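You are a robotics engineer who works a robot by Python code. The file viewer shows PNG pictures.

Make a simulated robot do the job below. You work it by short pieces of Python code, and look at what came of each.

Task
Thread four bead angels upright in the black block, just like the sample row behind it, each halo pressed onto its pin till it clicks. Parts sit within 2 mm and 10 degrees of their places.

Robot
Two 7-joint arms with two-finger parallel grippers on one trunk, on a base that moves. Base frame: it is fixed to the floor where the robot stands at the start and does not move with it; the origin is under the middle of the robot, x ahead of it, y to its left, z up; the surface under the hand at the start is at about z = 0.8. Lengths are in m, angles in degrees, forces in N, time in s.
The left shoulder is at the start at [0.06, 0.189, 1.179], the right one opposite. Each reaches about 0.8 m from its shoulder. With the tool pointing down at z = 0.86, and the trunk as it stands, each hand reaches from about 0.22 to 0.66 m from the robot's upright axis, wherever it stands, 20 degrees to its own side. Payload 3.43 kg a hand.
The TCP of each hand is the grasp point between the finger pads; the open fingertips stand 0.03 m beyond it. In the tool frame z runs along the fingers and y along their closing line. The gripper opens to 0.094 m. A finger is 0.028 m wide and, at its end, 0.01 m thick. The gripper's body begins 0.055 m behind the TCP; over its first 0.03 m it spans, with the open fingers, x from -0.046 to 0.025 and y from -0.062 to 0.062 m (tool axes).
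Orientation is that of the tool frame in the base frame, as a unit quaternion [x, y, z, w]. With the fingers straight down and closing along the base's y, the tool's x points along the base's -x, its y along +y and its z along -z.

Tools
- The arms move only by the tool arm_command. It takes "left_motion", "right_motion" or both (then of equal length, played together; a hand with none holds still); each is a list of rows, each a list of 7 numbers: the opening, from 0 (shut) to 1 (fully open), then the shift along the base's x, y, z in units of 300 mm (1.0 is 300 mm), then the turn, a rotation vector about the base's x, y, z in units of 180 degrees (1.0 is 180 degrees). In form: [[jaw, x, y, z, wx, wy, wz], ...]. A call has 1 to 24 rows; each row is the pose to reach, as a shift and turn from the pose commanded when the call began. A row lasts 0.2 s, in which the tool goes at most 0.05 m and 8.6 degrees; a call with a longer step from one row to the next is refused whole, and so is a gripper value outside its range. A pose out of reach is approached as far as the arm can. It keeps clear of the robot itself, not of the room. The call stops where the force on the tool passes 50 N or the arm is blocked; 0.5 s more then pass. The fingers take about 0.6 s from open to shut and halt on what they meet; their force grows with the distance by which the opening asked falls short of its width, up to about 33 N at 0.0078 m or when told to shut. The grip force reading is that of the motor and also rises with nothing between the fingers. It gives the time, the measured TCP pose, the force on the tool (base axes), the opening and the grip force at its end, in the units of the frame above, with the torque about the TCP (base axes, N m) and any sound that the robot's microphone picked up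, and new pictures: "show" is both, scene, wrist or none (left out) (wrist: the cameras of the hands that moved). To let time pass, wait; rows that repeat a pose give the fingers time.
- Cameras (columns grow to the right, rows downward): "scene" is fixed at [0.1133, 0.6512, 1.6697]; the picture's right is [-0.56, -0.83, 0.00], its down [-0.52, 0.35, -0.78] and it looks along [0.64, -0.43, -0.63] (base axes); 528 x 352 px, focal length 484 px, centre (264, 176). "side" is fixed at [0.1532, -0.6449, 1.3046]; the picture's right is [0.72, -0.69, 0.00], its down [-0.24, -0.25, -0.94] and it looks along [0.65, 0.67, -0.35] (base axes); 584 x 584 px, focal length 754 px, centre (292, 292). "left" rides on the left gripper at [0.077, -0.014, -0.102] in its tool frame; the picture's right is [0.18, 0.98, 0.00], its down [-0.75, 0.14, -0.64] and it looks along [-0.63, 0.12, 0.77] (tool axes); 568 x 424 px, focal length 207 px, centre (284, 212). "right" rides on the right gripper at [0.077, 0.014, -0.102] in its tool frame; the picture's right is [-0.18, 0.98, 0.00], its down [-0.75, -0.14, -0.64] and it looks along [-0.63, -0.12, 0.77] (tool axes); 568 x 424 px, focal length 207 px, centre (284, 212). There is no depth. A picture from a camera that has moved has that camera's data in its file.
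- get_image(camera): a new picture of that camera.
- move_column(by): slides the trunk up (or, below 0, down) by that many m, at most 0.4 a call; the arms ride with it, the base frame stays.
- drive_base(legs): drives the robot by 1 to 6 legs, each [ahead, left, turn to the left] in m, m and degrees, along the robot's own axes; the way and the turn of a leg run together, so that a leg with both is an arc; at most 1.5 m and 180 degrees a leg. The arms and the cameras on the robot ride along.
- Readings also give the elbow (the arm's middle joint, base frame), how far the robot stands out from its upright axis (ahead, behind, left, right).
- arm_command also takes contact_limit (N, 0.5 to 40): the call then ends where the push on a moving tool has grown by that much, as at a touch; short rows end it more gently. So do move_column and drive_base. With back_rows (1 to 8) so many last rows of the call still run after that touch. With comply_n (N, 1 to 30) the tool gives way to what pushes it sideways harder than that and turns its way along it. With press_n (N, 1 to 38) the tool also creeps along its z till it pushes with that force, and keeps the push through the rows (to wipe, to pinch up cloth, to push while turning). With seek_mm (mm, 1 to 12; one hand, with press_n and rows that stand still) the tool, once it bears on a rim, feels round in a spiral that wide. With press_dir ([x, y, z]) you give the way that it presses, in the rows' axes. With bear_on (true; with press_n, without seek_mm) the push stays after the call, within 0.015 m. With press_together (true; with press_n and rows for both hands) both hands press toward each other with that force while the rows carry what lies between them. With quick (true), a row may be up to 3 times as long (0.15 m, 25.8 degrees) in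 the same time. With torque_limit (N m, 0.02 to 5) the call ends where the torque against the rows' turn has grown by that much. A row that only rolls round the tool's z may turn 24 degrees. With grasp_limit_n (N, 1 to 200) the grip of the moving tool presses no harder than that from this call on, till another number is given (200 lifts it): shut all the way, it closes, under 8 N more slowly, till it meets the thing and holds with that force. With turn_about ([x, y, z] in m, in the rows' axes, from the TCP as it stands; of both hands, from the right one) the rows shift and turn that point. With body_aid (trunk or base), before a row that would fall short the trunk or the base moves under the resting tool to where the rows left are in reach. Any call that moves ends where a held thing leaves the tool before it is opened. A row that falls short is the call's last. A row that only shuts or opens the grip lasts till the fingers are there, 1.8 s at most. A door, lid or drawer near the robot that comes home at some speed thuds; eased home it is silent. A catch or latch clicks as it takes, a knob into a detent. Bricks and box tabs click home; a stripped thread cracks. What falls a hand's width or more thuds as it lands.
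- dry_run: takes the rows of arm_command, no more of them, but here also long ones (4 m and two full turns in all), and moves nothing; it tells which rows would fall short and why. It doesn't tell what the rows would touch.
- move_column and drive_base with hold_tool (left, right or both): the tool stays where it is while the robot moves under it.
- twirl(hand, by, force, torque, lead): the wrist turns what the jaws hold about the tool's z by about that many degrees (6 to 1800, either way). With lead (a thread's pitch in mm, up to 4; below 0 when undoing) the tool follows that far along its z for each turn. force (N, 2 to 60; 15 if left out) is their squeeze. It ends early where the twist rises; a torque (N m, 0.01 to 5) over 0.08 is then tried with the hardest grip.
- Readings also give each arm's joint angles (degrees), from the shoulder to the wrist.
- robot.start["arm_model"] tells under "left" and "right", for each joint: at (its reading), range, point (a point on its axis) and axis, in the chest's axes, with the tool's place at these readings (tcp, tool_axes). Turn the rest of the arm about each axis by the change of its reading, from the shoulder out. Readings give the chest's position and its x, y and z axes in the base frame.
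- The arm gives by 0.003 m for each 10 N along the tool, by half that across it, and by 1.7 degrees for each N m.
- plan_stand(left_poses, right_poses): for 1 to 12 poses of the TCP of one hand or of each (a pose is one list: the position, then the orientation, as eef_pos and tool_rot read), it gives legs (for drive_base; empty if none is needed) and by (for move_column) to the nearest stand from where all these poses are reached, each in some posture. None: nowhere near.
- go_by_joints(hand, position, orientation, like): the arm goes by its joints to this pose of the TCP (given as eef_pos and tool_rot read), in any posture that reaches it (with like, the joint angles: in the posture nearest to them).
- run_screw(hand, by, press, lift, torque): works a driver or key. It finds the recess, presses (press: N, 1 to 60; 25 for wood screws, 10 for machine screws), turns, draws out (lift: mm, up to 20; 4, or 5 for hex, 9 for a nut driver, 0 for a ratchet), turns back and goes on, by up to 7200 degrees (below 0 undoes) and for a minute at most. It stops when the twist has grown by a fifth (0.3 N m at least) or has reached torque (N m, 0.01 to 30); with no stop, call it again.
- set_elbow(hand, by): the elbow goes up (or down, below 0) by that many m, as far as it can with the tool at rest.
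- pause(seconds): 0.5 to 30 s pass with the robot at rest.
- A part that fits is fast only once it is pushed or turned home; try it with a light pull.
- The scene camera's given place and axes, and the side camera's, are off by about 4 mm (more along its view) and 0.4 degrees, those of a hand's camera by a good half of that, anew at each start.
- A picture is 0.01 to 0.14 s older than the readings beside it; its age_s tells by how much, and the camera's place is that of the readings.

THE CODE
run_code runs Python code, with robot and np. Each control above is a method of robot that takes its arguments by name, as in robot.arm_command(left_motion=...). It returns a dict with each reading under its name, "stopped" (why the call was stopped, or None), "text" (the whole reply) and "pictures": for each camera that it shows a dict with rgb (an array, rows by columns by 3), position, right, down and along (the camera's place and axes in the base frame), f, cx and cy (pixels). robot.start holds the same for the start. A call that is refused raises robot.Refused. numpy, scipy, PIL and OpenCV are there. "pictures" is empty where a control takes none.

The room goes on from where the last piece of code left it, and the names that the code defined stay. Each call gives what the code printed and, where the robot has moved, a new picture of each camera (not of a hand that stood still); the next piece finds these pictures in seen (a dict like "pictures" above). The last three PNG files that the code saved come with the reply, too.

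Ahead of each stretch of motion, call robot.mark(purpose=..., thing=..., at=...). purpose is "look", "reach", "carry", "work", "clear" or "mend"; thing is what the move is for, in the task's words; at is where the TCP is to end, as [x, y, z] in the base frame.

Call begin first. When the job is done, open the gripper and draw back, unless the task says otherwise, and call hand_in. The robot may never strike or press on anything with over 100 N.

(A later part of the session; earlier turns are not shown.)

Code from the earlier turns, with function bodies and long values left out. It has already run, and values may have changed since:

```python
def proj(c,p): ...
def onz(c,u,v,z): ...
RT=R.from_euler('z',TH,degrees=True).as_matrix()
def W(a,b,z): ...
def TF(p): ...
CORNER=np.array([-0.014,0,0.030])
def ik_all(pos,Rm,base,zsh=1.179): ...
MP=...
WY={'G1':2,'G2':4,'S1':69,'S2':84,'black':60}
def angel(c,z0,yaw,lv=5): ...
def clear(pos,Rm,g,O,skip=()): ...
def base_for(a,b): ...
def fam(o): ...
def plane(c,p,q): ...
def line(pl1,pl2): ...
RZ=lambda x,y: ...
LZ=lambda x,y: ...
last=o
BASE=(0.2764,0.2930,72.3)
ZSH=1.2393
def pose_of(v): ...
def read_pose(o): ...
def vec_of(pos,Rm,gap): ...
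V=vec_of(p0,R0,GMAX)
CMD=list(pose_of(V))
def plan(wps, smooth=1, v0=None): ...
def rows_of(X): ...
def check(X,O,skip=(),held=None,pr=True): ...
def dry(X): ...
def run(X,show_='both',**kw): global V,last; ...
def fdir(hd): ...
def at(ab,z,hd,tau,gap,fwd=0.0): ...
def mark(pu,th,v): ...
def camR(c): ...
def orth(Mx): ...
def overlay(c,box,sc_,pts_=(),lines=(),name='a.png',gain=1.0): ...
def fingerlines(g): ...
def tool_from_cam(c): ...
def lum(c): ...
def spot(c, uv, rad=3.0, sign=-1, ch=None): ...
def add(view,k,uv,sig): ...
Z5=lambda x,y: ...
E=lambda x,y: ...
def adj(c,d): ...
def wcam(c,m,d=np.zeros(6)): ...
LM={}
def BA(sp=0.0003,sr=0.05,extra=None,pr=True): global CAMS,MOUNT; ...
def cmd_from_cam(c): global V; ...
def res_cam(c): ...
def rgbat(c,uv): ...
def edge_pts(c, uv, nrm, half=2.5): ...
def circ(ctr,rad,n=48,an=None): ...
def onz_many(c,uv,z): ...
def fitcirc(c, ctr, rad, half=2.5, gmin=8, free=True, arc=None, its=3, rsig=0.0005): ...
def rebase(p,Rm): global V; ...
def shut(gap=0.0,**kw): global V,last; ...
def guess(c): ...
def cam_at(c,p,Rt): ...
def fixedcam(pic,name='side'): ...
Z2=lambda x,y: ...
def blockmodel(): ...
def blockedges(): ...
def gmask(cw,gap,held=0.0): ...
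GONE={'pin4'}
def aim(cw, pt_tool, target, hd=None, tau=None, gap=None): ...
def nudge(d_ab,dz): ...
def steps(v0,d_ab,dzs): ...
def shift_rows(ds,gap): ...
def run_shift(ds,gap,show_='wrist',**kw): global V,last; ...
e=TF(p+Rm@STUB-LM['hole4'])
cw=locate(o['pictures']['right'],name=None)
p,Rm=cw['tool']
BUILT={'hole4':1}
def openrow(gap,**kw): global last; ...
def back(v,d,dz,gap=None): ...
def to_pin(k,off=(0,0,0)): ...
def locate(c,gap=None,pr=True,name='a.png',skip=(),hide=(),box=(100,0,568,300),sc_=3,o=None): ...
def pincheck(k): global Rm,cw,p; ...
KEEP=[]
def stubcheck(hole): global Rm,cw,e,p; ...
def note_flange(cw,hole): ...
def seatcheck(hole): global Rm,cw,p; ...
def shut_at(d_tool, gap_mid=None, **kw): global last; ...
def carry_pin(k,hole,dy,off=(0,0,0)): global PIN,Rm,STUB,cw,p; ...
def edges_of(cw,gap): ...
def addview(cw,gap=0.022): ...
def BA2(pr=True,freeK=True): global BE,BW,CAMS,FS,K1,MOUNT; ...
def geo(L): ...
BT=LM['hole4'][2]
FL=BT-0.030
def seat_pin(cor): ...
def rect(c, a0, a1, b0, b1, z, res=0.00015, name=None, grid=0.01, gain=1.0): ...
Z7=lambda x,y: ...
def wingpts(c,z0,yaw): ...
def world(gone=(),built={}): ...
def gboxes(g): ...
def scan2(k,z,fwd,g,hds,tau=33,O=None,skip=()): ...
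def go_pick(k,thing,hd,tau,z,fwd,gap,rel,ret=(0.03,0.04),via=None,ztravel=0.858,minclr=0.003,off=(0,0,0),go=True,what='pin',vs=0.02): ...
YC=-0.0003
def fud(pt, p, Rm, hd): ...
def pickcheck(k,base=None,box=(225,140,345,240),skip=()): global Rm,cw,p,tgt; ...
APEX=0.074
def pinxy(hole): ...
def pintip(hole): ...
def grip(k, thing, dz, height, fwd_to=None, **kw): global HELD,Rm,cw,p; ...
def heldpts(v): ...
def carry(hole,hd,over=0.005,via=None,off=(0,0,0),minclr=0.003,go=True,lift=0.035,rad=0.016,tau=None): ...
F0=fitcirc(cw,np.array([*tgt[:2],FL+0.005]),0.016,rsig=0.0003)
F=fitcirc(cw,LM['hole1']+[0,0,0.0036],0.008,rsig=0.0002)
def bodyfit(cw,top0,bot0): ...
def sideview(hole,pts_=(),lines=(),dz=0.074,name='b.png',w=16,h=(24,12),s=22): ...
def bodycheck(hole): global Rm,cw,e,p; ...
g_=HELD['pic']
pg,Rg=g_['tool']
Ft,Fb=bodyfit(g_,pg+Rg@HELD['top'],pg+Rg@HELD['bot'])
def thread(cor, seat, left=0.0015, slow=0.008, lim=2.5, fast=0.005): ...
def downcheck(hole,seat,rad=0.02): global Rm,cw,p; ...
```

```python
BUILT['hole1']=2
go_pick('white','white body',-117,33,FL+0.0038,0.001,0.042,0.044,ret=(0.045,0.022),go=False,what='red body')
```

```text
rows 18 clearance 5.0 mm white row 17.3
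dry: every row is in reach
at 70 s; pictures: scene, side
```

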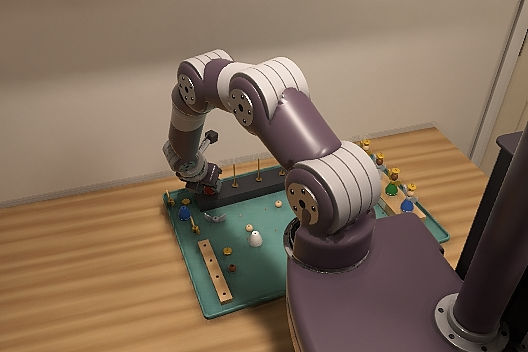

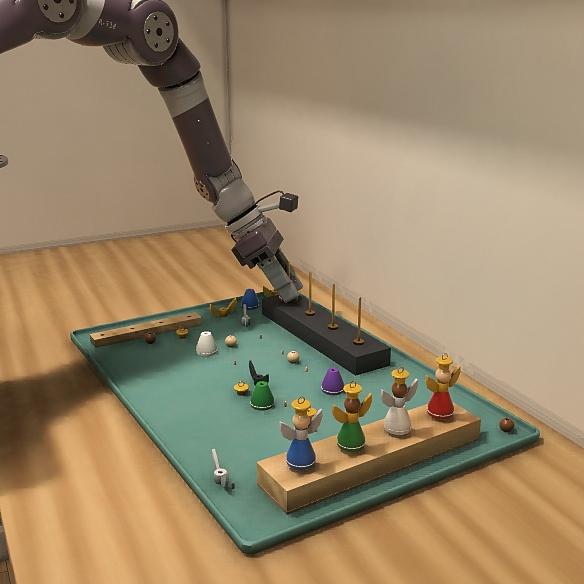

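```python
o=go_pick('white','white body',-117,33,FL+0.019,0.001,0.042,0.044,ret=(0.045,0.022),what='red body')
```

```text
rows 17 clearance 5.5 mm Ahole1 row 0.0
open: gap 0.0442 [-1.3, -0.3, 0.7] None []
t 74.7 V [ 7.234e-01  3.908e-01  8.215e-01 -1.170e+02  3.300e+01  4.200e-02] res [ 1.89 -2.06  1.39 -0.47 -0.06 -0.03] F [0.6, 0.5, -1.3] gap 0.0432 0.1 J [69.6, 57.1, 36.4, 72.0, -35.7, 44.2, -15.2] chest z 1.2394
at 75 s; pictures: scene, right, side
```

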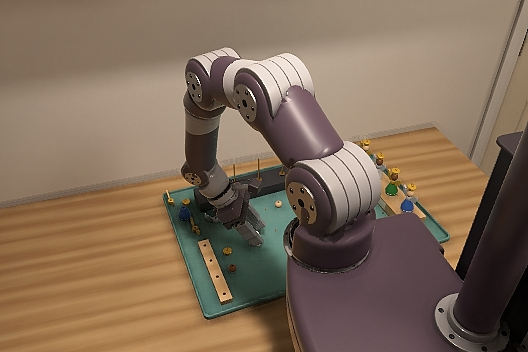

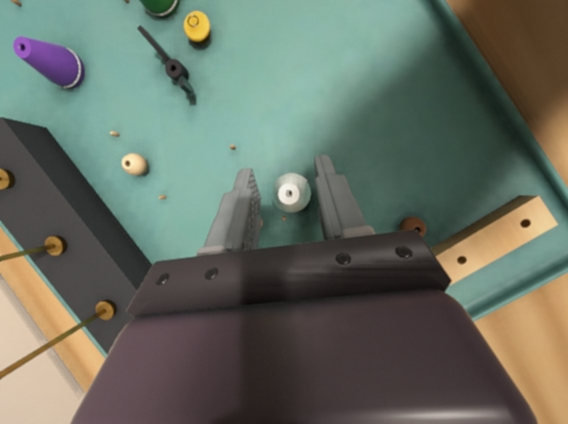

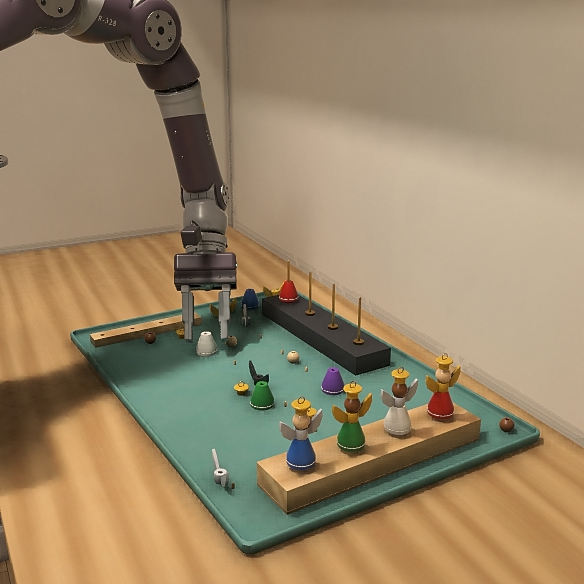

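```python
pickcheck('white')
```

```text
located: vs readings [-0.1  0.9  0.3] [-0.    0.03  0.04] vs cmd [ 0.88 -0.38  1.35] [-0.36 -0.06  0.01]
   [('purple', [0.4, 0.1]), ('headL2', [-0.1, 0.2]), ('black', [0.1, -0.3]), ('halo2', [0.1, -0.3]), ('hole2fl', [0.5, -0.4]), ('hole3fl', [0.7, -0.3])] edges [(35, 0.09), (43, -0.27)]
white seen - map [-0.78 -0.02  0.  ] ahead, across, up [ 1.43  1.91 11.61] edge over floor 20.3
at 75 s; pictures: a.png
```

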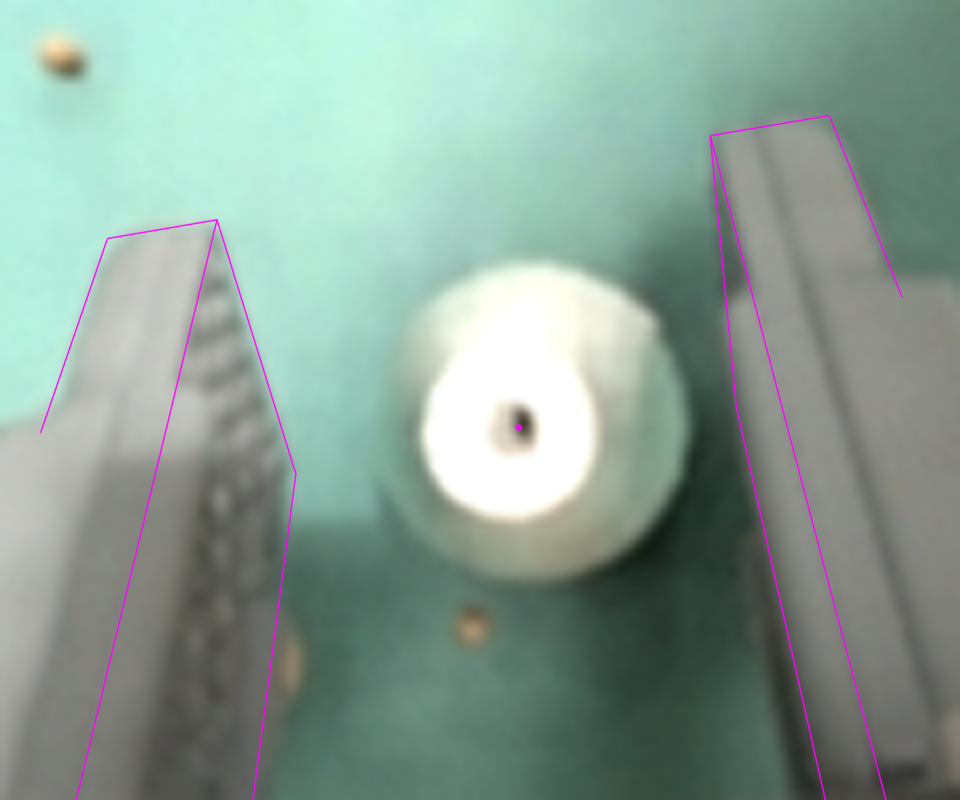

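```python
def topfit(cw,k,X0):
    d=(X0-cw['position'])@cw['along']
    if k.startswith('halo'): return fitcirc(cw,X0,0.0102,half=3.5,rsig=0.0002)['uv']
    if k.startswith('head'): return fitcirc(cw,X0,0.0025,half=2.5,rsig=0.0002)['uv']
    return fitcirc(cw,X0,0.0075,half=3.5,rsig=0.0002)['uv']
def pickcheck(k,box=(225,140,345,240),skip=()):
    global cw,p,Rm,tgt
    cw=locate(seen['right'],name=None,skip=(k,)+tuple(skip));p,Rm=cw['tool'];uv=topfit(cw,k,LM[k])
    tgt=onz(cw,*uv,LM[k][2]);print(k,'seen - map',np.round(TF(tgt-LM[k])*1000,2),'ahead, across, up',np.round(fud(tgt,p,Rm,V[3])*1000,2),'edge over floor %.1f'%((p+Rm@CORNER)[2]*1000-FL*1000))
    overlay(cw,box,7,pts_=[uv],lines=[proj(cw,L_@Rm.T+p) for L_ in fingerlines(last['right_finger_gap'])],name='a.png',gain=1.1)
def grip(k,thing,edge,fwd_to,width,close=0.0,**kw):
    # go down till the fingers' lowest edge is `edge` over the floor, centre, shut; note where the part sits in the hand
    global cw,p,Rm,HELD,last
    KEEP.append(cw);rebase(p,Rm);q=fud(tgt,p,Rm,V[3]);dz=FL+edge-V[2]
    lat=TF(W(*fdir(V[3]),0)*(q[0]-fwd_to)+Rm[:,1]*q[1])*[1,1,0];g0=V[5]
    fr=[1.0] if abs(dz)<0.003 else ([0.5,1.0] if abs(dz)<0.008 else [0.2,0.55,0.87,1.0])
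    ds=[lat+[0,0,dz*f_] for f_ in fr];ds+=[ds[-1],ds[-1]];gs=[g0]*len(fr)+[max(g0-0.0035,width+0.003),close]
    mark('reach',thing,nudge(lat[:2],dz))
    o=robot.arm_command(right_motion=shift_rows(ds,gs),show='wrist',**kw);last=o;CMD[0]=CMD[0]+RT@ds[-1];V[:3]+=ds[-1];V[5]=close
    print('shut: gap',o['right_finger_gap'],'force',o['right_finger_force'],o['right_contact_force'],o['stopped'])
    GONE.add(k);cw=locate(o['pictures']['right'],name=None,hide=[(circ(tgt,0.018,12)-CMD[0])@CMD[1]]);p,Rm=cw['tool'];rebase(p,Rm)
    z=LM[k][2];X0=tgt-Rm[:,1]*((tgt-p)@Rm[:,1]-YC);uv=topfit(cw,k,X0)
    top=onz(cw,*uv,z);HELD=dict(k=k,thing=thing,top=(top-p)@Rm,bot=(np.array([*top[:2],FL])-p)@Rm,uv=uv,pic=cw,up=Rm[2].copy())
    print('held: top px',np.round(uv,2),'moved',np.round(TF(top-tgt)*1000,2),'ahead, across, up',np.round(fud(top,p,Rm,V[3])*1000,2),'edge over floor %.1f'%((p+Rm@CORNER)[2]*1000-FL*1000))
pickcheck('white')
grip('white','white body',0.003,0.001,0.033)
o=carry('hole2',-38)
```

```text
located: vs readings [-0.1  0.9  0.3] [-0.    0.03  0.04] vs cmd [ 0.88 -0.38  1.35] [-0.36 -0.06  0.01]
   [('purple', [0.4, 0.1]), ('headL2', [-0.1, 0.2]), ('black', [0.1, -0.3]), ('halo2', [0.1, -0.3]), ('hole2fl', [0.5, -0.4]), ('hole3fl', [0.7, -0.3])] edges [(35, 0.09), (43, -0.27)]
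white seen - map [ 0.14 -0.14  0.  ] ahead, across, up [ 1.12  1.03 11.61] edge over floor 20.3
shut: gap 0.0305 force 33.1 [-1.1, 1.4, 1.8] None
located: vs readings [0.3 1.2 0.4] [-0.05 -0.06  0.01] vs cmd [-0.03  0.44  0.63] [ 0.04  0.17 -0.05]
   [('headL2', [0.1, 0.3]), ('headD1', [-0.1, -0.0]), ('black', [0.4, -0.2]), ('hole2fl', [0.8, -0.4]), ('hole3fl', [0.9, -0.3])] edges [(27, 0.13), (37, -0.18)]
held: top px [284.7  194.72] moved [ 0.04 -0.08  0.  ] ahead, across, up [ 1.43 -0.29 28.33] edge over floor 3.6
rows 18 clearance 8.6 mm Ahole2 row 18.7
held part clearance 5.0 Ahole2
t 80.5 V [  0.9041   0.3793   0.9152 -38.      33.3347   0.    ] res [ 2.05 -3.68 -1.71  0.11  0.12  0.03] F [0.1, -0.3, -0.3] gap 0.0305 32.6 J [77.0, 43.8, 35.2, 76.2, -88.9, 23.2, -50.1] chest z 1.2394
at 81 s; pictures: scene, right, side, a.png
```

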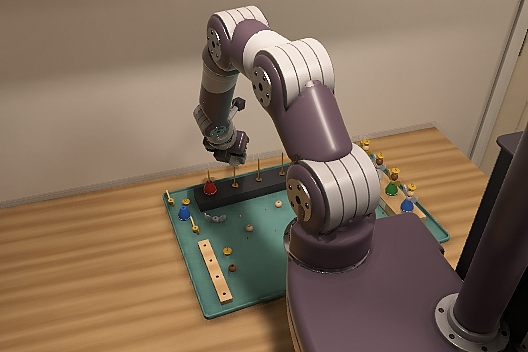

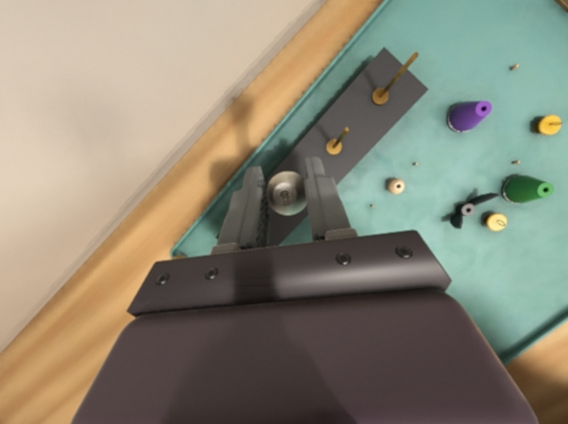

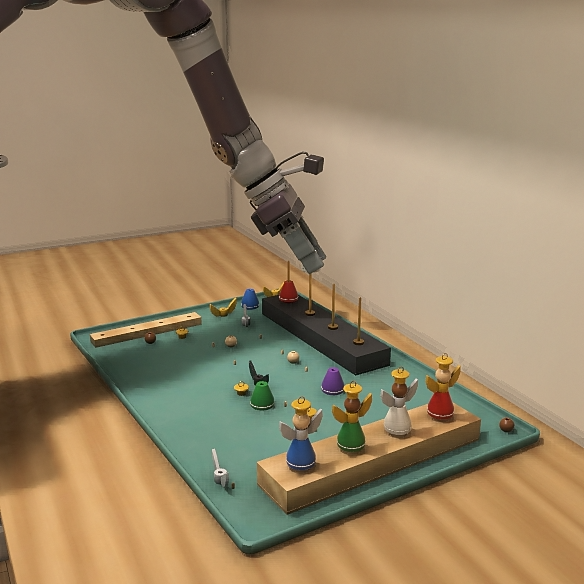

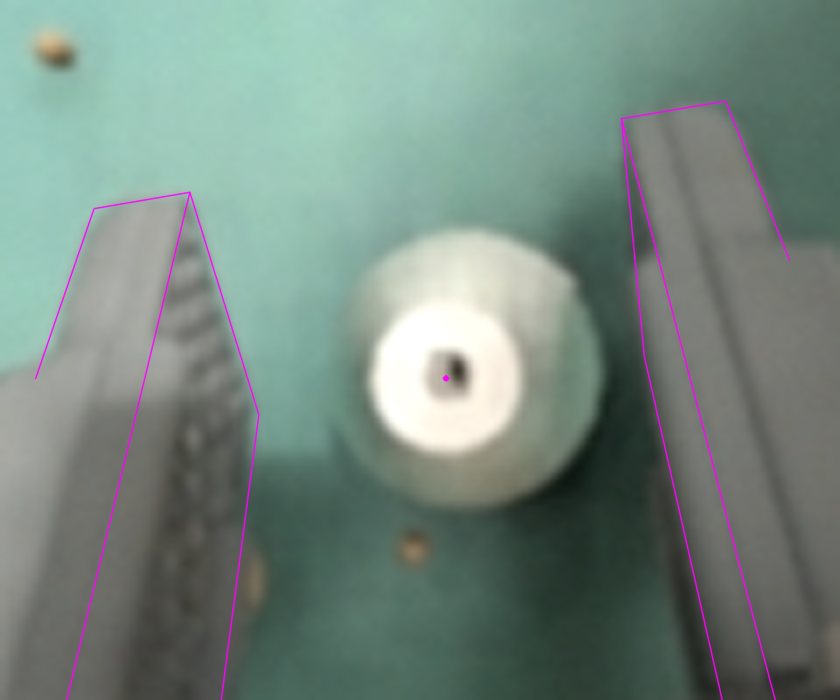

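```python
bodycheck('hole2')
```

```text
located: vs readings [-1.9  0.9  0.1] [ 0.04  0.03 -0.04] vs cmd [-0.36 -1.77 -1.79] [ 0.16  0.22 -0.1 ]
   [('green', [0.1, 0.2]), ('purple', [-0.1, 0.0]), ('headL2', [0.1, 0.0]), ('black', [0.3, -0.1]), ('halo2', [-0.0, -0.1]), ('halo3', [-0.0, 0.1]), ('hole3fl', [0.0, -0.1]), ('hole4fl', [-0.1, 0.1])] edges [(42, -0.02), (15, 0.04), (37, 0.01)]
top moved in hand [ 0.02 -0.14  0.  ] r 7.60 n 50 base - top [ -0.03   0.43 -26.96] r 16.92 n 37
top - tip [-0.22 -1.97 35.16] bottom - tip [-0.25 -1.46  3.21] by grip [-0.37 -1.76  3.2 ]
at 81 s; pictures: a.png, b.png
```

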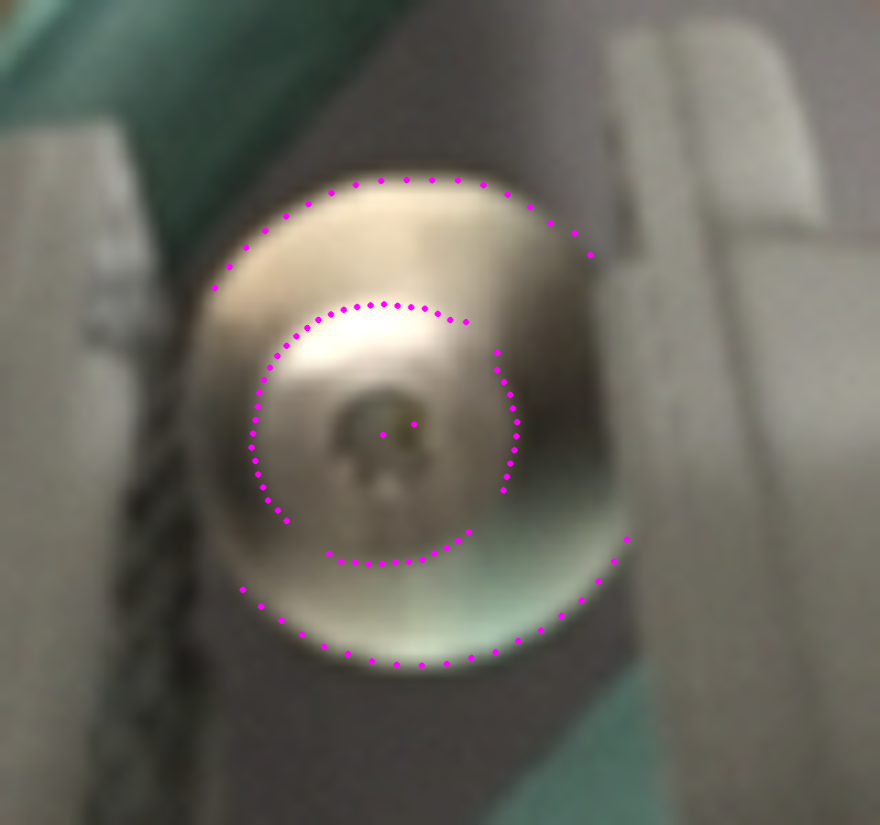

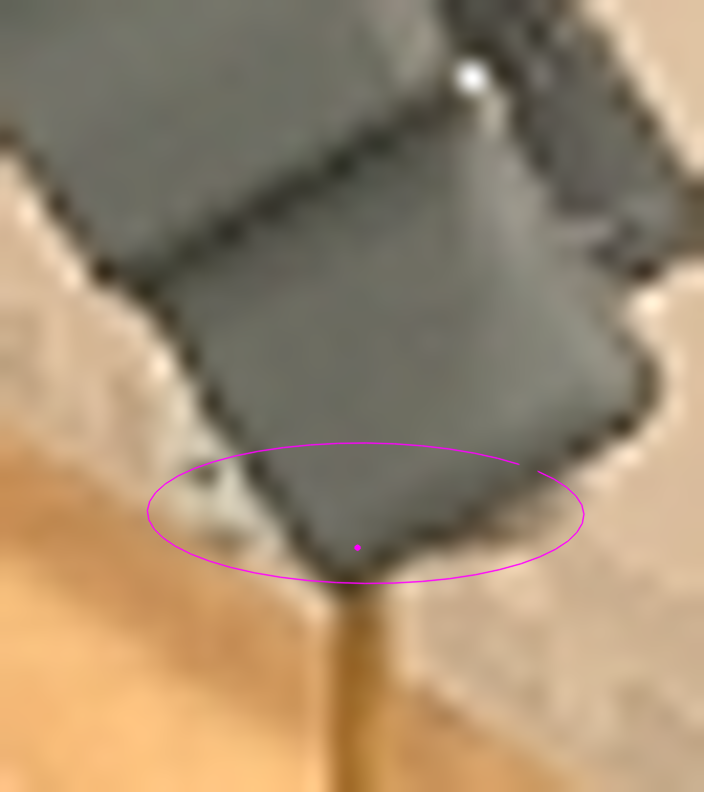

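```python
KEEP.append(cw)
o=thread((0.0003,0.0011),0.0036,left=0.0025);d=downcheck('hole2',0.0036)
```

```text
20 rows, down 71.1
chest axes: [[0.3036, 0.9528, -0.0006], [-0.9528, 0.3036, 0.0007], [0.0008, 0.0003, 1.0]]
stops so far: 1
stopped in row 15 (right hand): the force on the tool changed by as much as was asked; the commanded pose now lies on the row's line, as far along as the tool got
t 84.0 V [  0.9047   0.3756   0.8762 -38.0991  33.0631   0.    ] F [0.7, 1.2, 0.1] M [0.1, -0.02, -0.01] gap 0.0305 33.0 J [77.0, 48.8, 38.3, 69.9, -93.3, 23.1, -45.3]
located: vs readings [-0.6  0.2 -0.7] [0.04 0.02 0.12] vs cmd [-1.3   1.88 -0.95] [0.22 0.07 0.02]
   [('purple', [-0.1, -0.1]), ('headL2', [0.2, 0.1]), ('black', [0.2, -0.0]), ('halo2', [-0.1, 0.0]), ('hole3fl', [0.1, -0.1]), ('hole4fl', [-0.1, 0.1])] edges [(42, -0.03), (15, 0.03), (35, 0.02)]
bottom - seat [-0.71 -1.79 35.5 ]
at 84 s; pictures: scene, right, side
```

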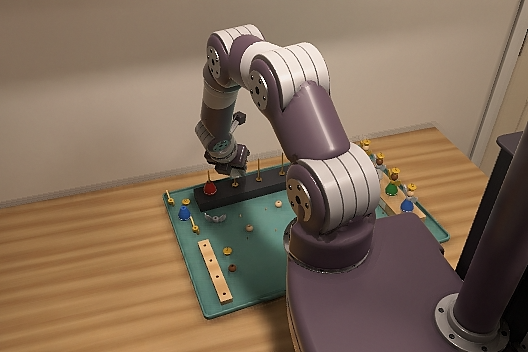

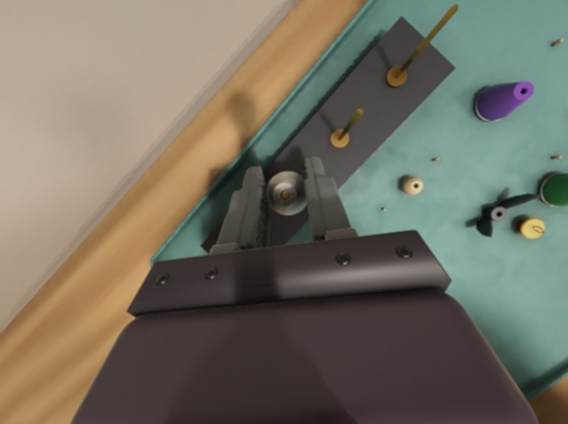

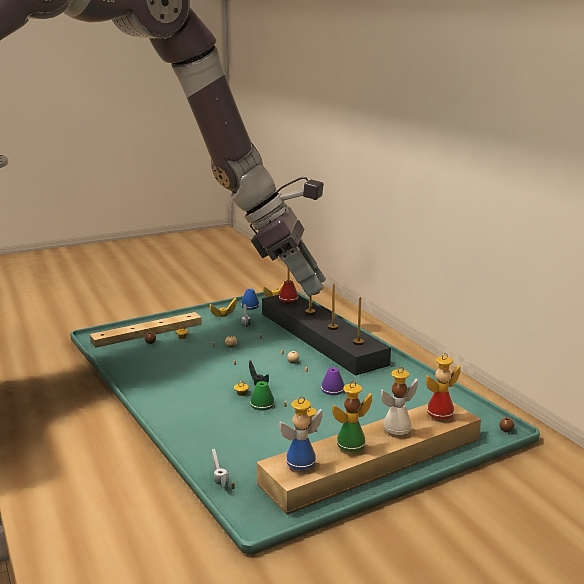

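```python
def finish(d,left=0.0025,gain=0.9,lim=3.0):
    tot=d[2]-left;cor=-d[:2]*gain
    zs=np.r_[0.0005,np.linspace(0,tot,int(np.ceil(tot/0.0045))+1)[1:]]
    mark('carry',HELD['thing'],nudge(cor,-tot));return run_shift([[cor[0],cor[1],-z] for z in zs],0.0,contact_limit=lim)
o=finish(d);d=downcheck('hole2',0.0036)
```

```text
t 86.3 V [  0.904    0.3791   0.8423 -38.0749  32.8741   0.    ] F [0.2, -0.4, 0.3] M [0.01, 0.02, -0.02] gap 0.0305 33.0 J [76.5, 54.7, 39.2, 64.2, -95.1, 23.5, -42.9]
located: vs readings [-0.4  0.2 -0.3] [0.05 0.05 0.11] vs cmd [ 0.26  1.32 -0.6 ] [-0.17  0.04 -0.02]
   [('headL2', [0.2, 0.1]), ('black', [0.1, -0.0]), ('hole3fl', [0.0, -0.0]), ('hole4fl', [-0.0, 0.1])] edges [(46, 0.04), (7, -0.02), (35, -0.01)]
bottom - seat [0.19 1.13 1.9 ]
at 86 s; pictures: scene, right, side
```

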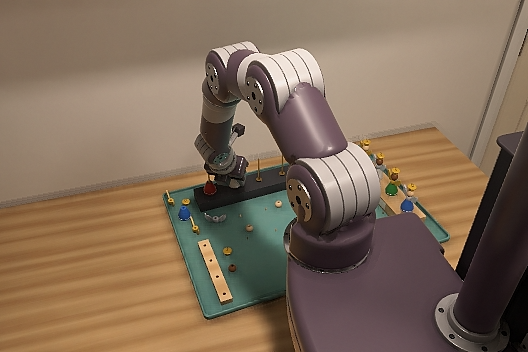

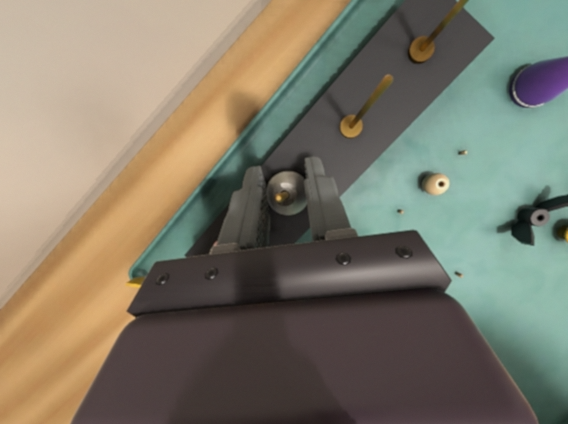

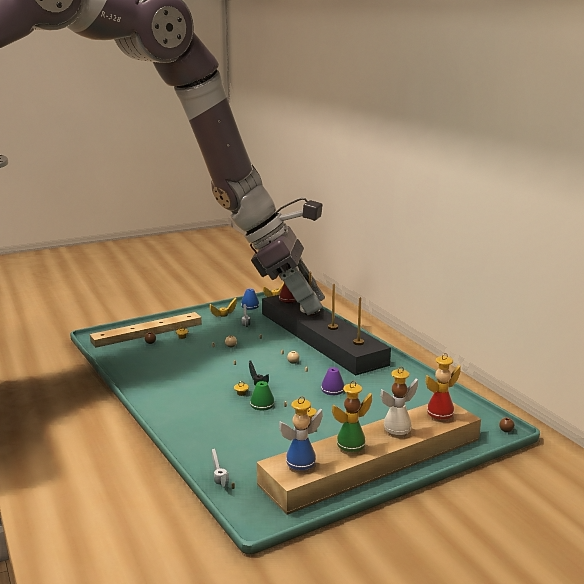

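```python
BUILT['hole2']=2
o=go_pick('green','green body',-82,33,FL+0.005,0.001,0.043,0.043,ret=(0.042,0.04),what='white body',via=[np.array([0.815,0.37,0.885,-52,33,0.043])])
```

```text
rows 14 clearance 5.2 mm Ahole2 row 0.0
open: gap 0.0431 [-0.3, -1.1, 1.0] None []
t 90.2 V [ 7.157e-01  1.989e-01  8.075e-01 -8.200e+01  3.300e+01  4.300e-02] res [ 0.86 -4.26  1.79  0.12 -0.07  0.41] F [0.2, 1.1, -0.2] gap 0.0431 0.0 J [99.8, 41.5, 65.3, 67.3, -104.2, 31.1, -10.6] chest z 1.239
at 90 s; pictures: scene, right, side
```

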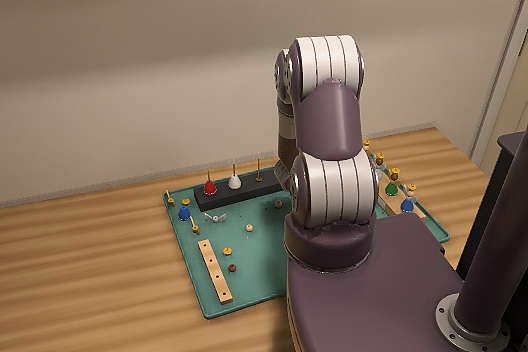

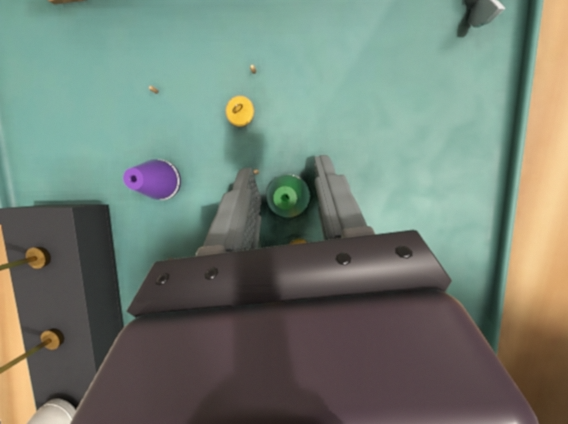

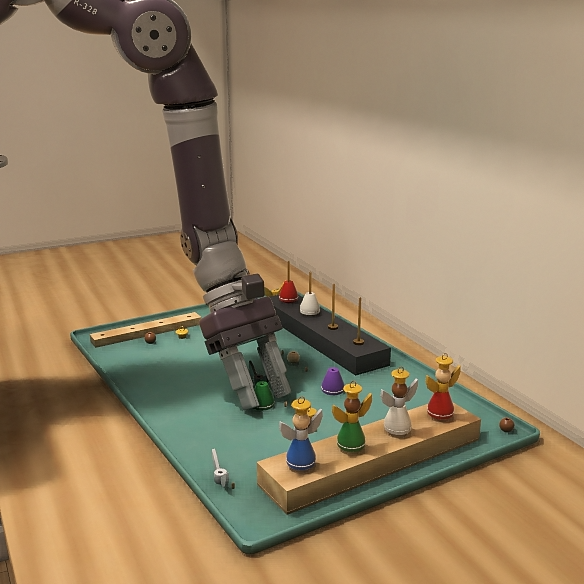

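```python
pickcheck('green')
```

```text
located: vs readings [-0.3  1.2 -0.6] [0.04 0.01 0.  ] vs cmd [ 0.15 -1.59  1.25] [ 0.2  -0.06  0.44]
   [('purple', [0.6, -0.2]), ('halo3', [0.4, -0.3]), ('hole3fl', [0.8, -0.5]), ('hole4fl', [0.9, -0.4])] edges [(37, 0.08), (11, -0.25), (31, -0.27)]
green seen - map [0.77 0.04 0.  ] ahead, across, up [-0.53 -0.59 25.75] edge over floor 6.3
at 90 s; pictures: a.png
```

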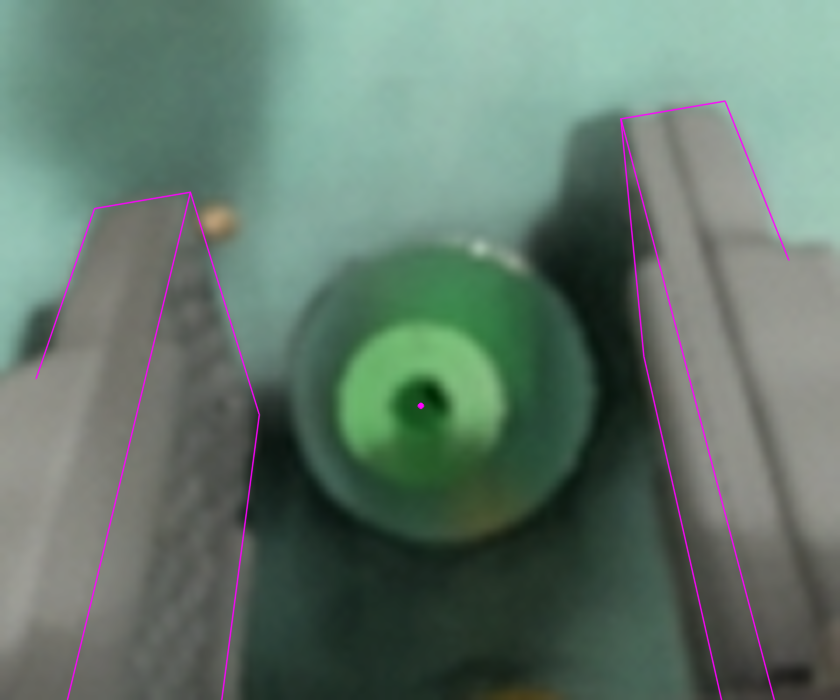

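```python
grip('green','green body',0.003,0.001,0.033)
o=carry('hole3',-39,via=[np.array([0.80,0.28,0.895,-58,33,0.0])])
```

```text
shut: gap 0.0308 force 33.3 [0.2, -0.1, 1.0] None
located: vs readings [-0.2  1.7  0.6] [ 0.1  -0.05  0.02] vs cmd [-0.11  1.36  0.54] [-0.04 -0.08 -0.54]
   [('purple', [0.4, -0.3]), ('halo3', [0.3, -0.6]), ('hole3fl', [0.9, -0.6]), ('hole4fl', [1.0, -0.5])] edges [(34, 0.14), (9, -0.37), (31, -0.22)]
held: top px [284.89 194.27] moved [0.08 0.44 0.  ] ahead, across, up [ 1.93 -0.11 28.46] edge over floor 3.5
rows 13 clearance 7.1 mm black row 0.0
held part clearance 5.0 Ahole3
t 94.7 V [  0.9041   0.3122   0.9151 -39.      32.8585   0.    ] res [ 0.33 -1.81  1.34 -0.15  0.01  0.24] F [0.7, -0.5, 0.1] gap 0.0308 32.7 J [85.7, 42.0, 37.5, 75.6, -96.0, 19.9, -50.3] chest z 1.239
at 95 s; pictures: scene, right, side
```

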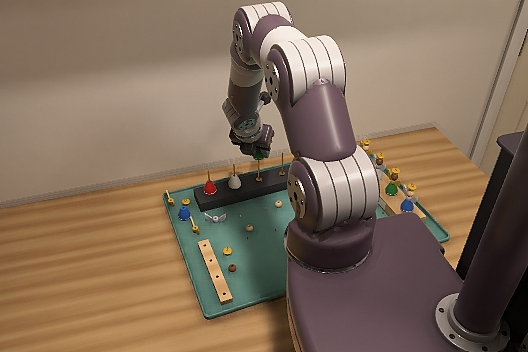

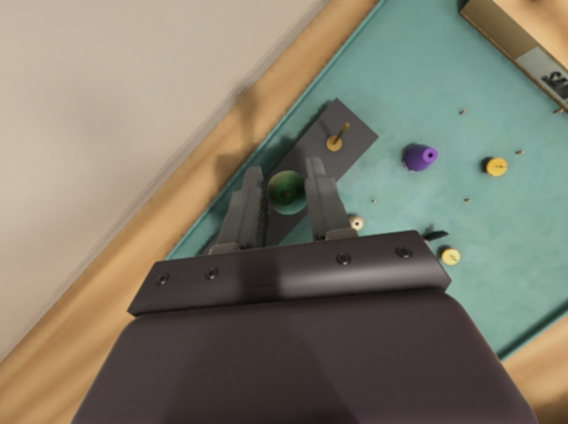

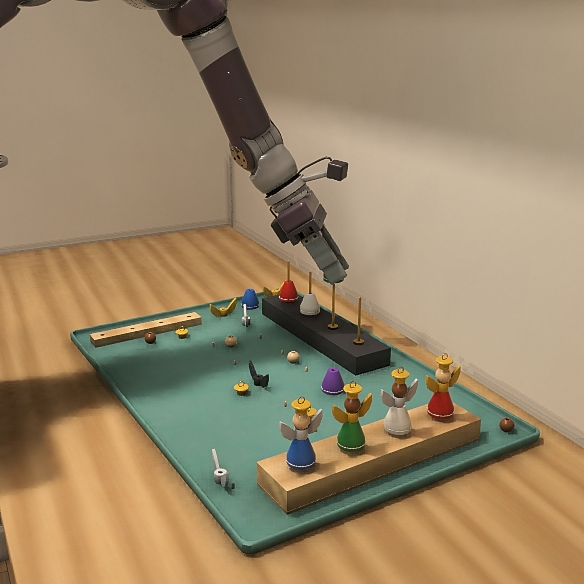

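```python
bodycheck('hole3')
```

```text
located: vs readings [-0.7  1.   0. ] [0.02 0.01 0.02] vs cmd [-1.03  0.32  1.04] [-0.08 -0.01  0.19]
   [('purple', [-0.1, 0.1]), ('halo3', [0.0, 0.0]), ('hole4fl', [-0.0, -0.0])] edges [(25, -0.01), (15, -0.01), (20, 0.05)]
top moved in hand [0.03 0.02 0.  ] r 7.40 n 41 base - top [  0.11   0.23 -27.  ] r 16.83 n 33
top - tip [-0.94  0.46 38.04] bottom - tip [-0.81  0.73  6.04] by grip [-1.02  0.32  6.04]
at 95 s; pictures: a.png, b.png
```

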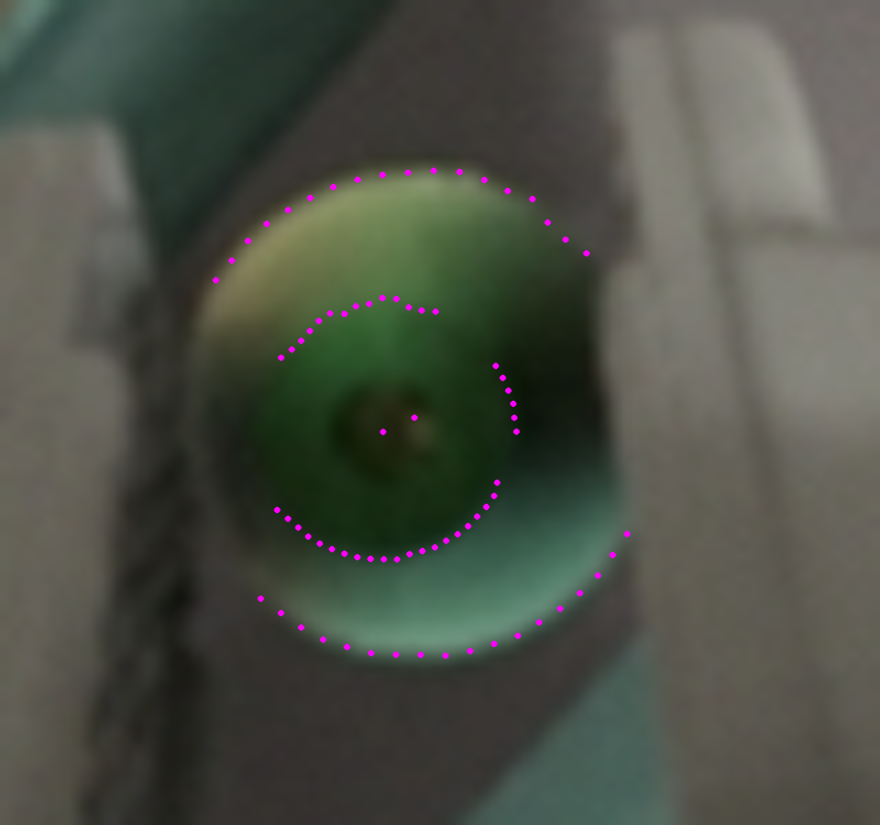

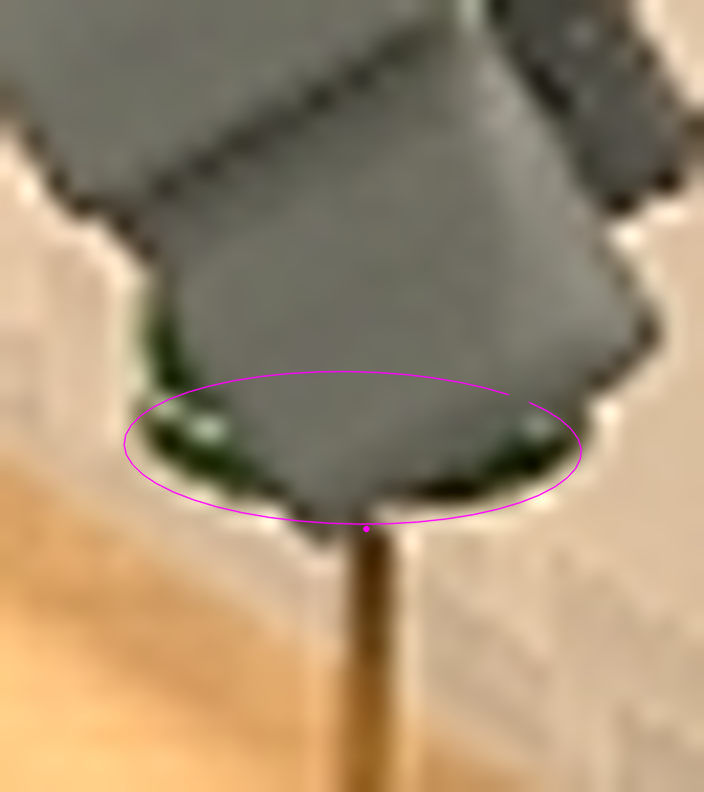

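```python
KEEP.append(cw)
o=thread((0.0008,-0.0003),0.0036,left=0.002,lim=3.0);d=downcheck('hole3',0.0036)
```

```text
21 rows, down 74.4
t 99.4 V [  0.9038   0.3122   0.8417 -38.8072  32.9187   0.    ] F [-0.3, -0.8, 0.7] M [0.0, 0.0, -0.03] gap 0.0308 33.1 J [85.8, 53.0, 43.2, 61.6, -103.6, 20.3, -42.4]
located: vs readings [-0.5  0.8  0.5] [0.03 0.04 0.02] vs cmd [ 0.43 -0.53 -1.6 ] [-0.08  0.03  0.01]
   [('purple', [-0.1, 0.1]), ('black', [0.3, -0.1]), ('halo2', [0.0, 0.1]), ('hole4fl', [0.0, 0.0])] edges [(32, -0.02), (14, -0.01), (17, 0.01)]
bottom - seat [ 0.21 -0.52  0.4 ]
at 99 s; pictures: scene, right, side
```

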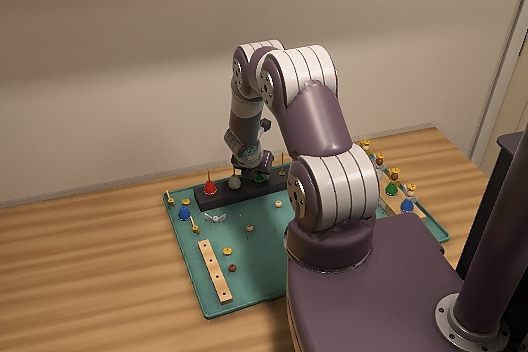

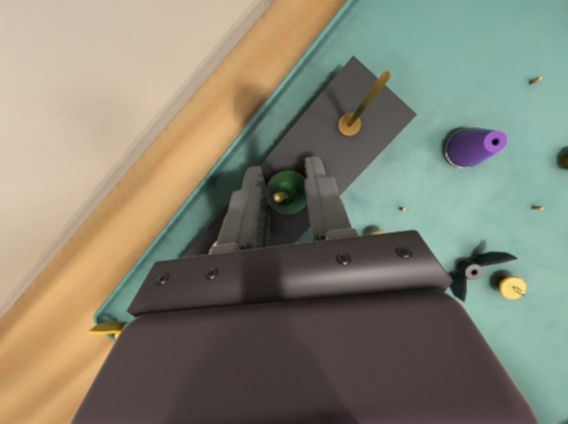

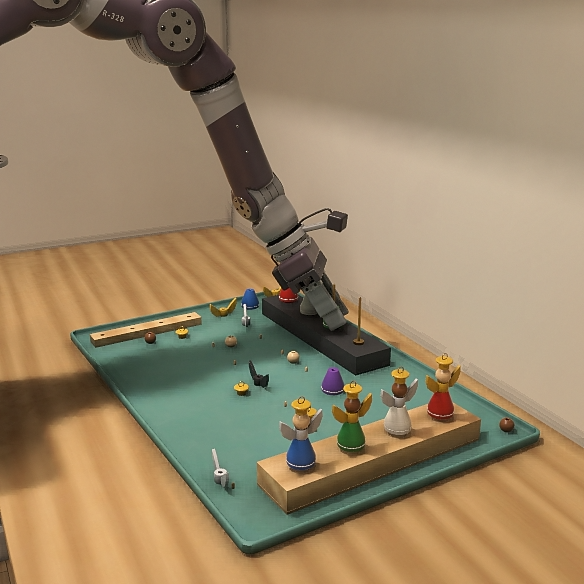

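```python
BUILT['hole3']=2
go_pick('G1','gold wings',WY['G1'],12,FL+0.031,0.0375,0.016,0.043,ret=(0.042,0.045),what='green body',via=[np.array([0.80,0.39,0.89,-22,26,0.035])],ztravel=0.86,go=False)
O=world(GONE,BUILT);scan2('G1',FL+0.004,0.0375,0.016,[6],tau=12,O=O)
v=at(MP['hole1'],BT+0.04,-89.4,12,0.004,0.0375);print(clear(*pose_of(v),0.004,O))
for z in (0.04,0.085):
    v=at(MP['hole1'],BT+z,-89.4,12,0.004,0.0375);o_,d_=ik_all(*pose_of(v),BASE,ZSH);print(len(fam(o_)),d_,o_[o_[:,4]<0][:,5].min());dry(np.array([v]))
```

```text
rows 14 clearance 4.8 mm Ahole3 row 0.0
dry: every row is in reach
G1 gap 0.016
   6: ik 13/14 d=0.412 clr 8.3 rack [  66.   39.   67.   56.  -23.    7. -144.]
(np.float64(0.008810533862270533), 'Ahole1')
4 0.5382526432685044 46.09786186750668
dry: every row is in reach
3 0.5288486285772643 48.02034103364204
dry: every row is in reach
at 99 s; pictures: scene, side
```

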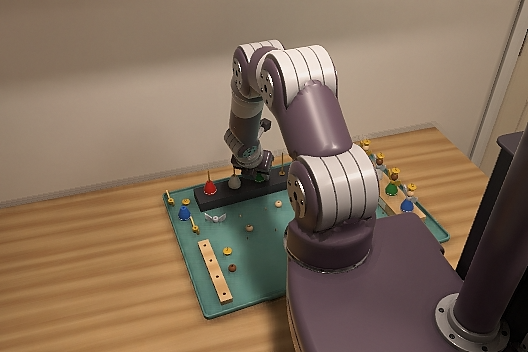

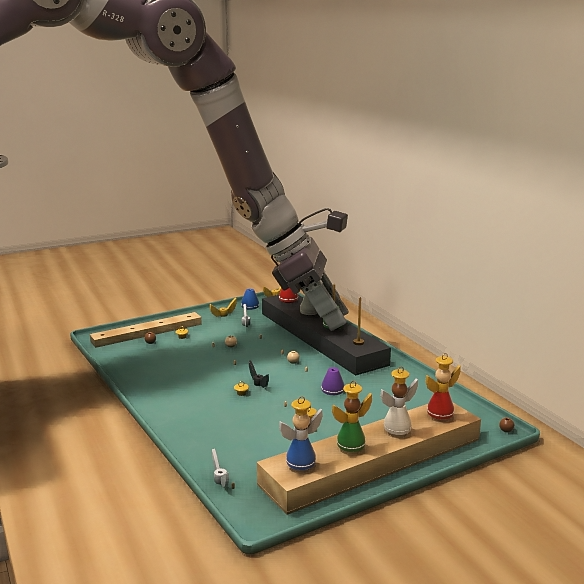

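```python
o=go_pick('G1','gold wings',WY['G1'],12,FL+0.031,0.0375,0.016,0.043,ret=(0.042,0.045),what='green body',via=[np.array([0.80,0.39,0.89,-24,26,0.035])],ztravel=0.86)
```

```text
rows 14 clearance 4.8 mm Ahole3 row 0.0
open: gap 0.043 [0.7, -0.7, -0.9] None []
t 103.0 V [ 0.7752  0.5099  0.8335  6.6    12.      0.016 ] res [ 2.14 -0.44 -0.08  0.27 -0.37 -0.22] F [-0.2, 0.3, 0.2] gap 0.0159 0.1 J [66.4, 46.0, 40.1, 83.0, -117.6, 2.6, -50.4] chest z 1.2388
at 103 s; pictures: scene, right, side
```

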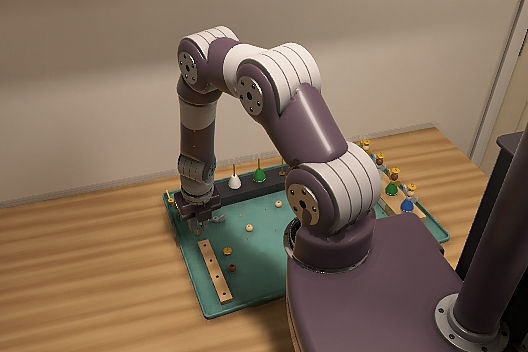

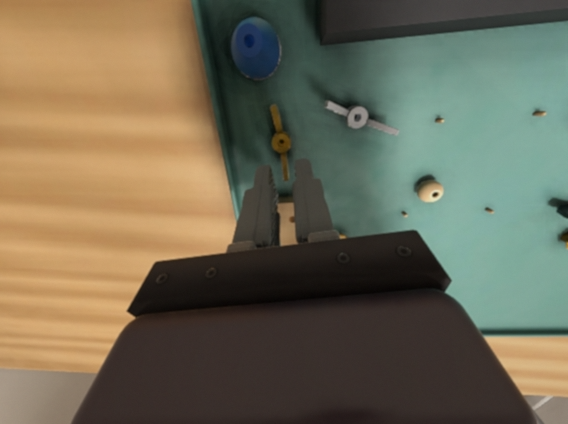

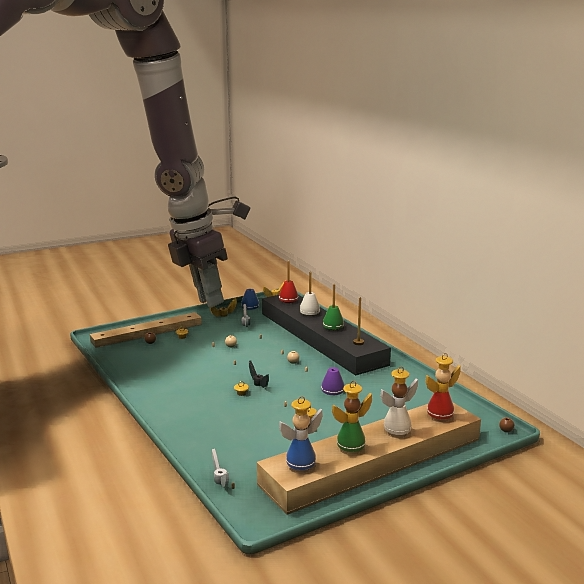

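```python
pickcheck('G1',box=(225,90,345,240));rect(cw,0.77,0.86,0.48,0.55,FL+0.024,res=0.0001,name='b.png')
```

```text
located: vs readings [-0.5  0.1 -0. ] [-0.04  0.04  0.05] vs cmd [ 1.59  0.21 -0.43] [ 0.22 -0.25 -0.14]
   [('blue', [1.0, -0.0]), ('S1', [0.3, -0.2]), ('headL1', [0.1, 0.4])] edges [(28, 0.0), (3, 0.22)]
G1 seen - map [0.03 0.44 0.  ] ahead, across, up [ 35.98  -0.14 -18.52] edge over floor 30.6
at 103 s; pictures: a.png, b.png
```

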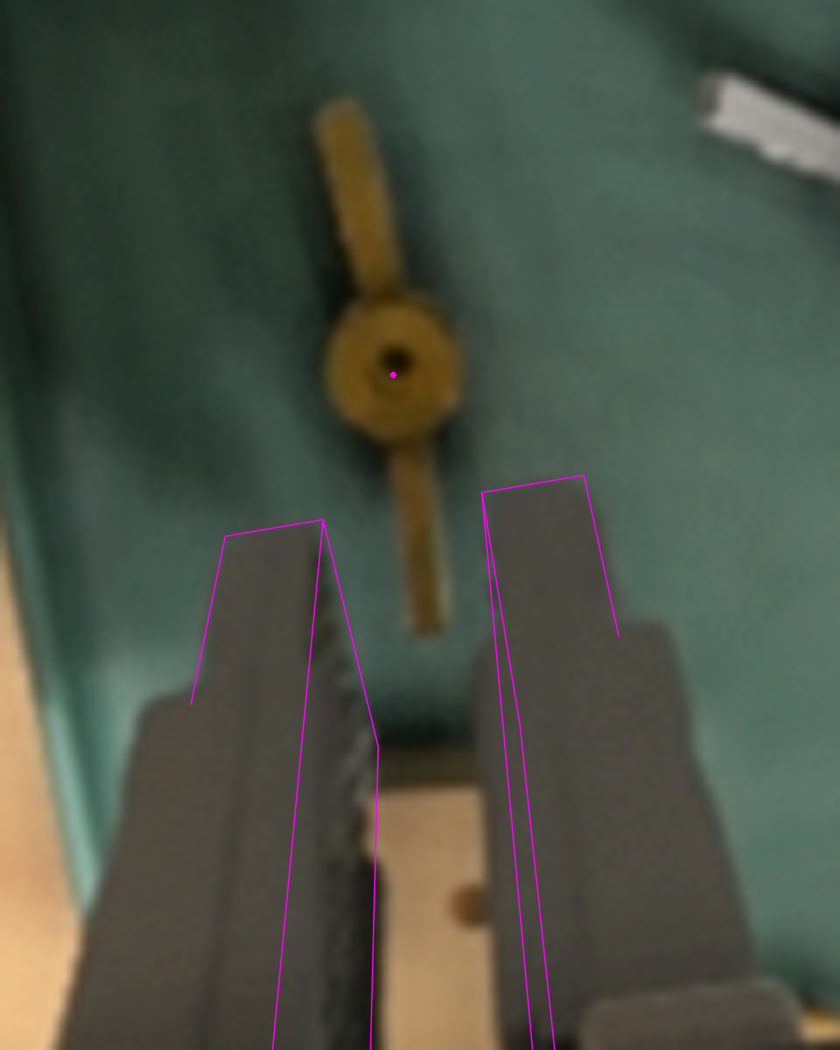

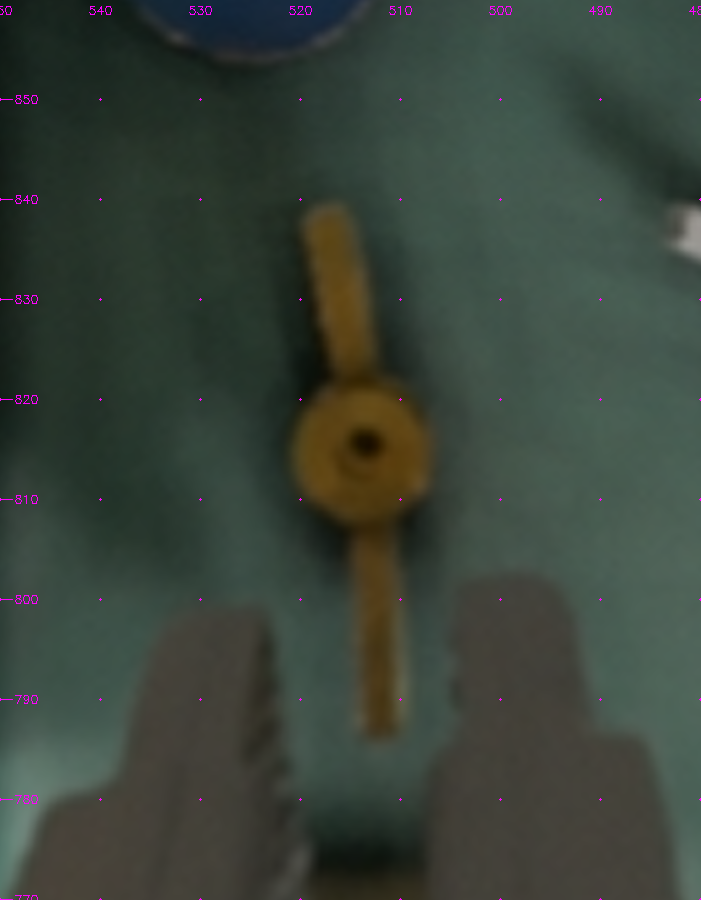

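```python
grip('G1','gold wings',0.004,0.0378,0.006)
overlay(cw,(235,90,335,210),8,pts_=[HELD['uv']],name='a.png',gain=1.8)
```

```text
shut: gap 0.0029 force 32.8 [-0.4, -0.2, 0.2] None
located: vs readings [-0.3 -0.4 -0.1] [-0.01  0.01 -0.01] vs cmd [-0.1  -1.27  0.05] [ 0.03  0.1  -0.03]
   [('blue', [0.0, 0.1]), ('S1', [-0.0, -0.5]), ('headL1', [0.0, 0.2])] edges [(3, -0.0)]
held: top px [278.38 146.16] moved [ 0.85 -1.05  0.  ] ahead, across, up [38.76 -0.23  8.  ] edge over floor 4.1
at 105 s; pictures: scene, right, side, a.png
```

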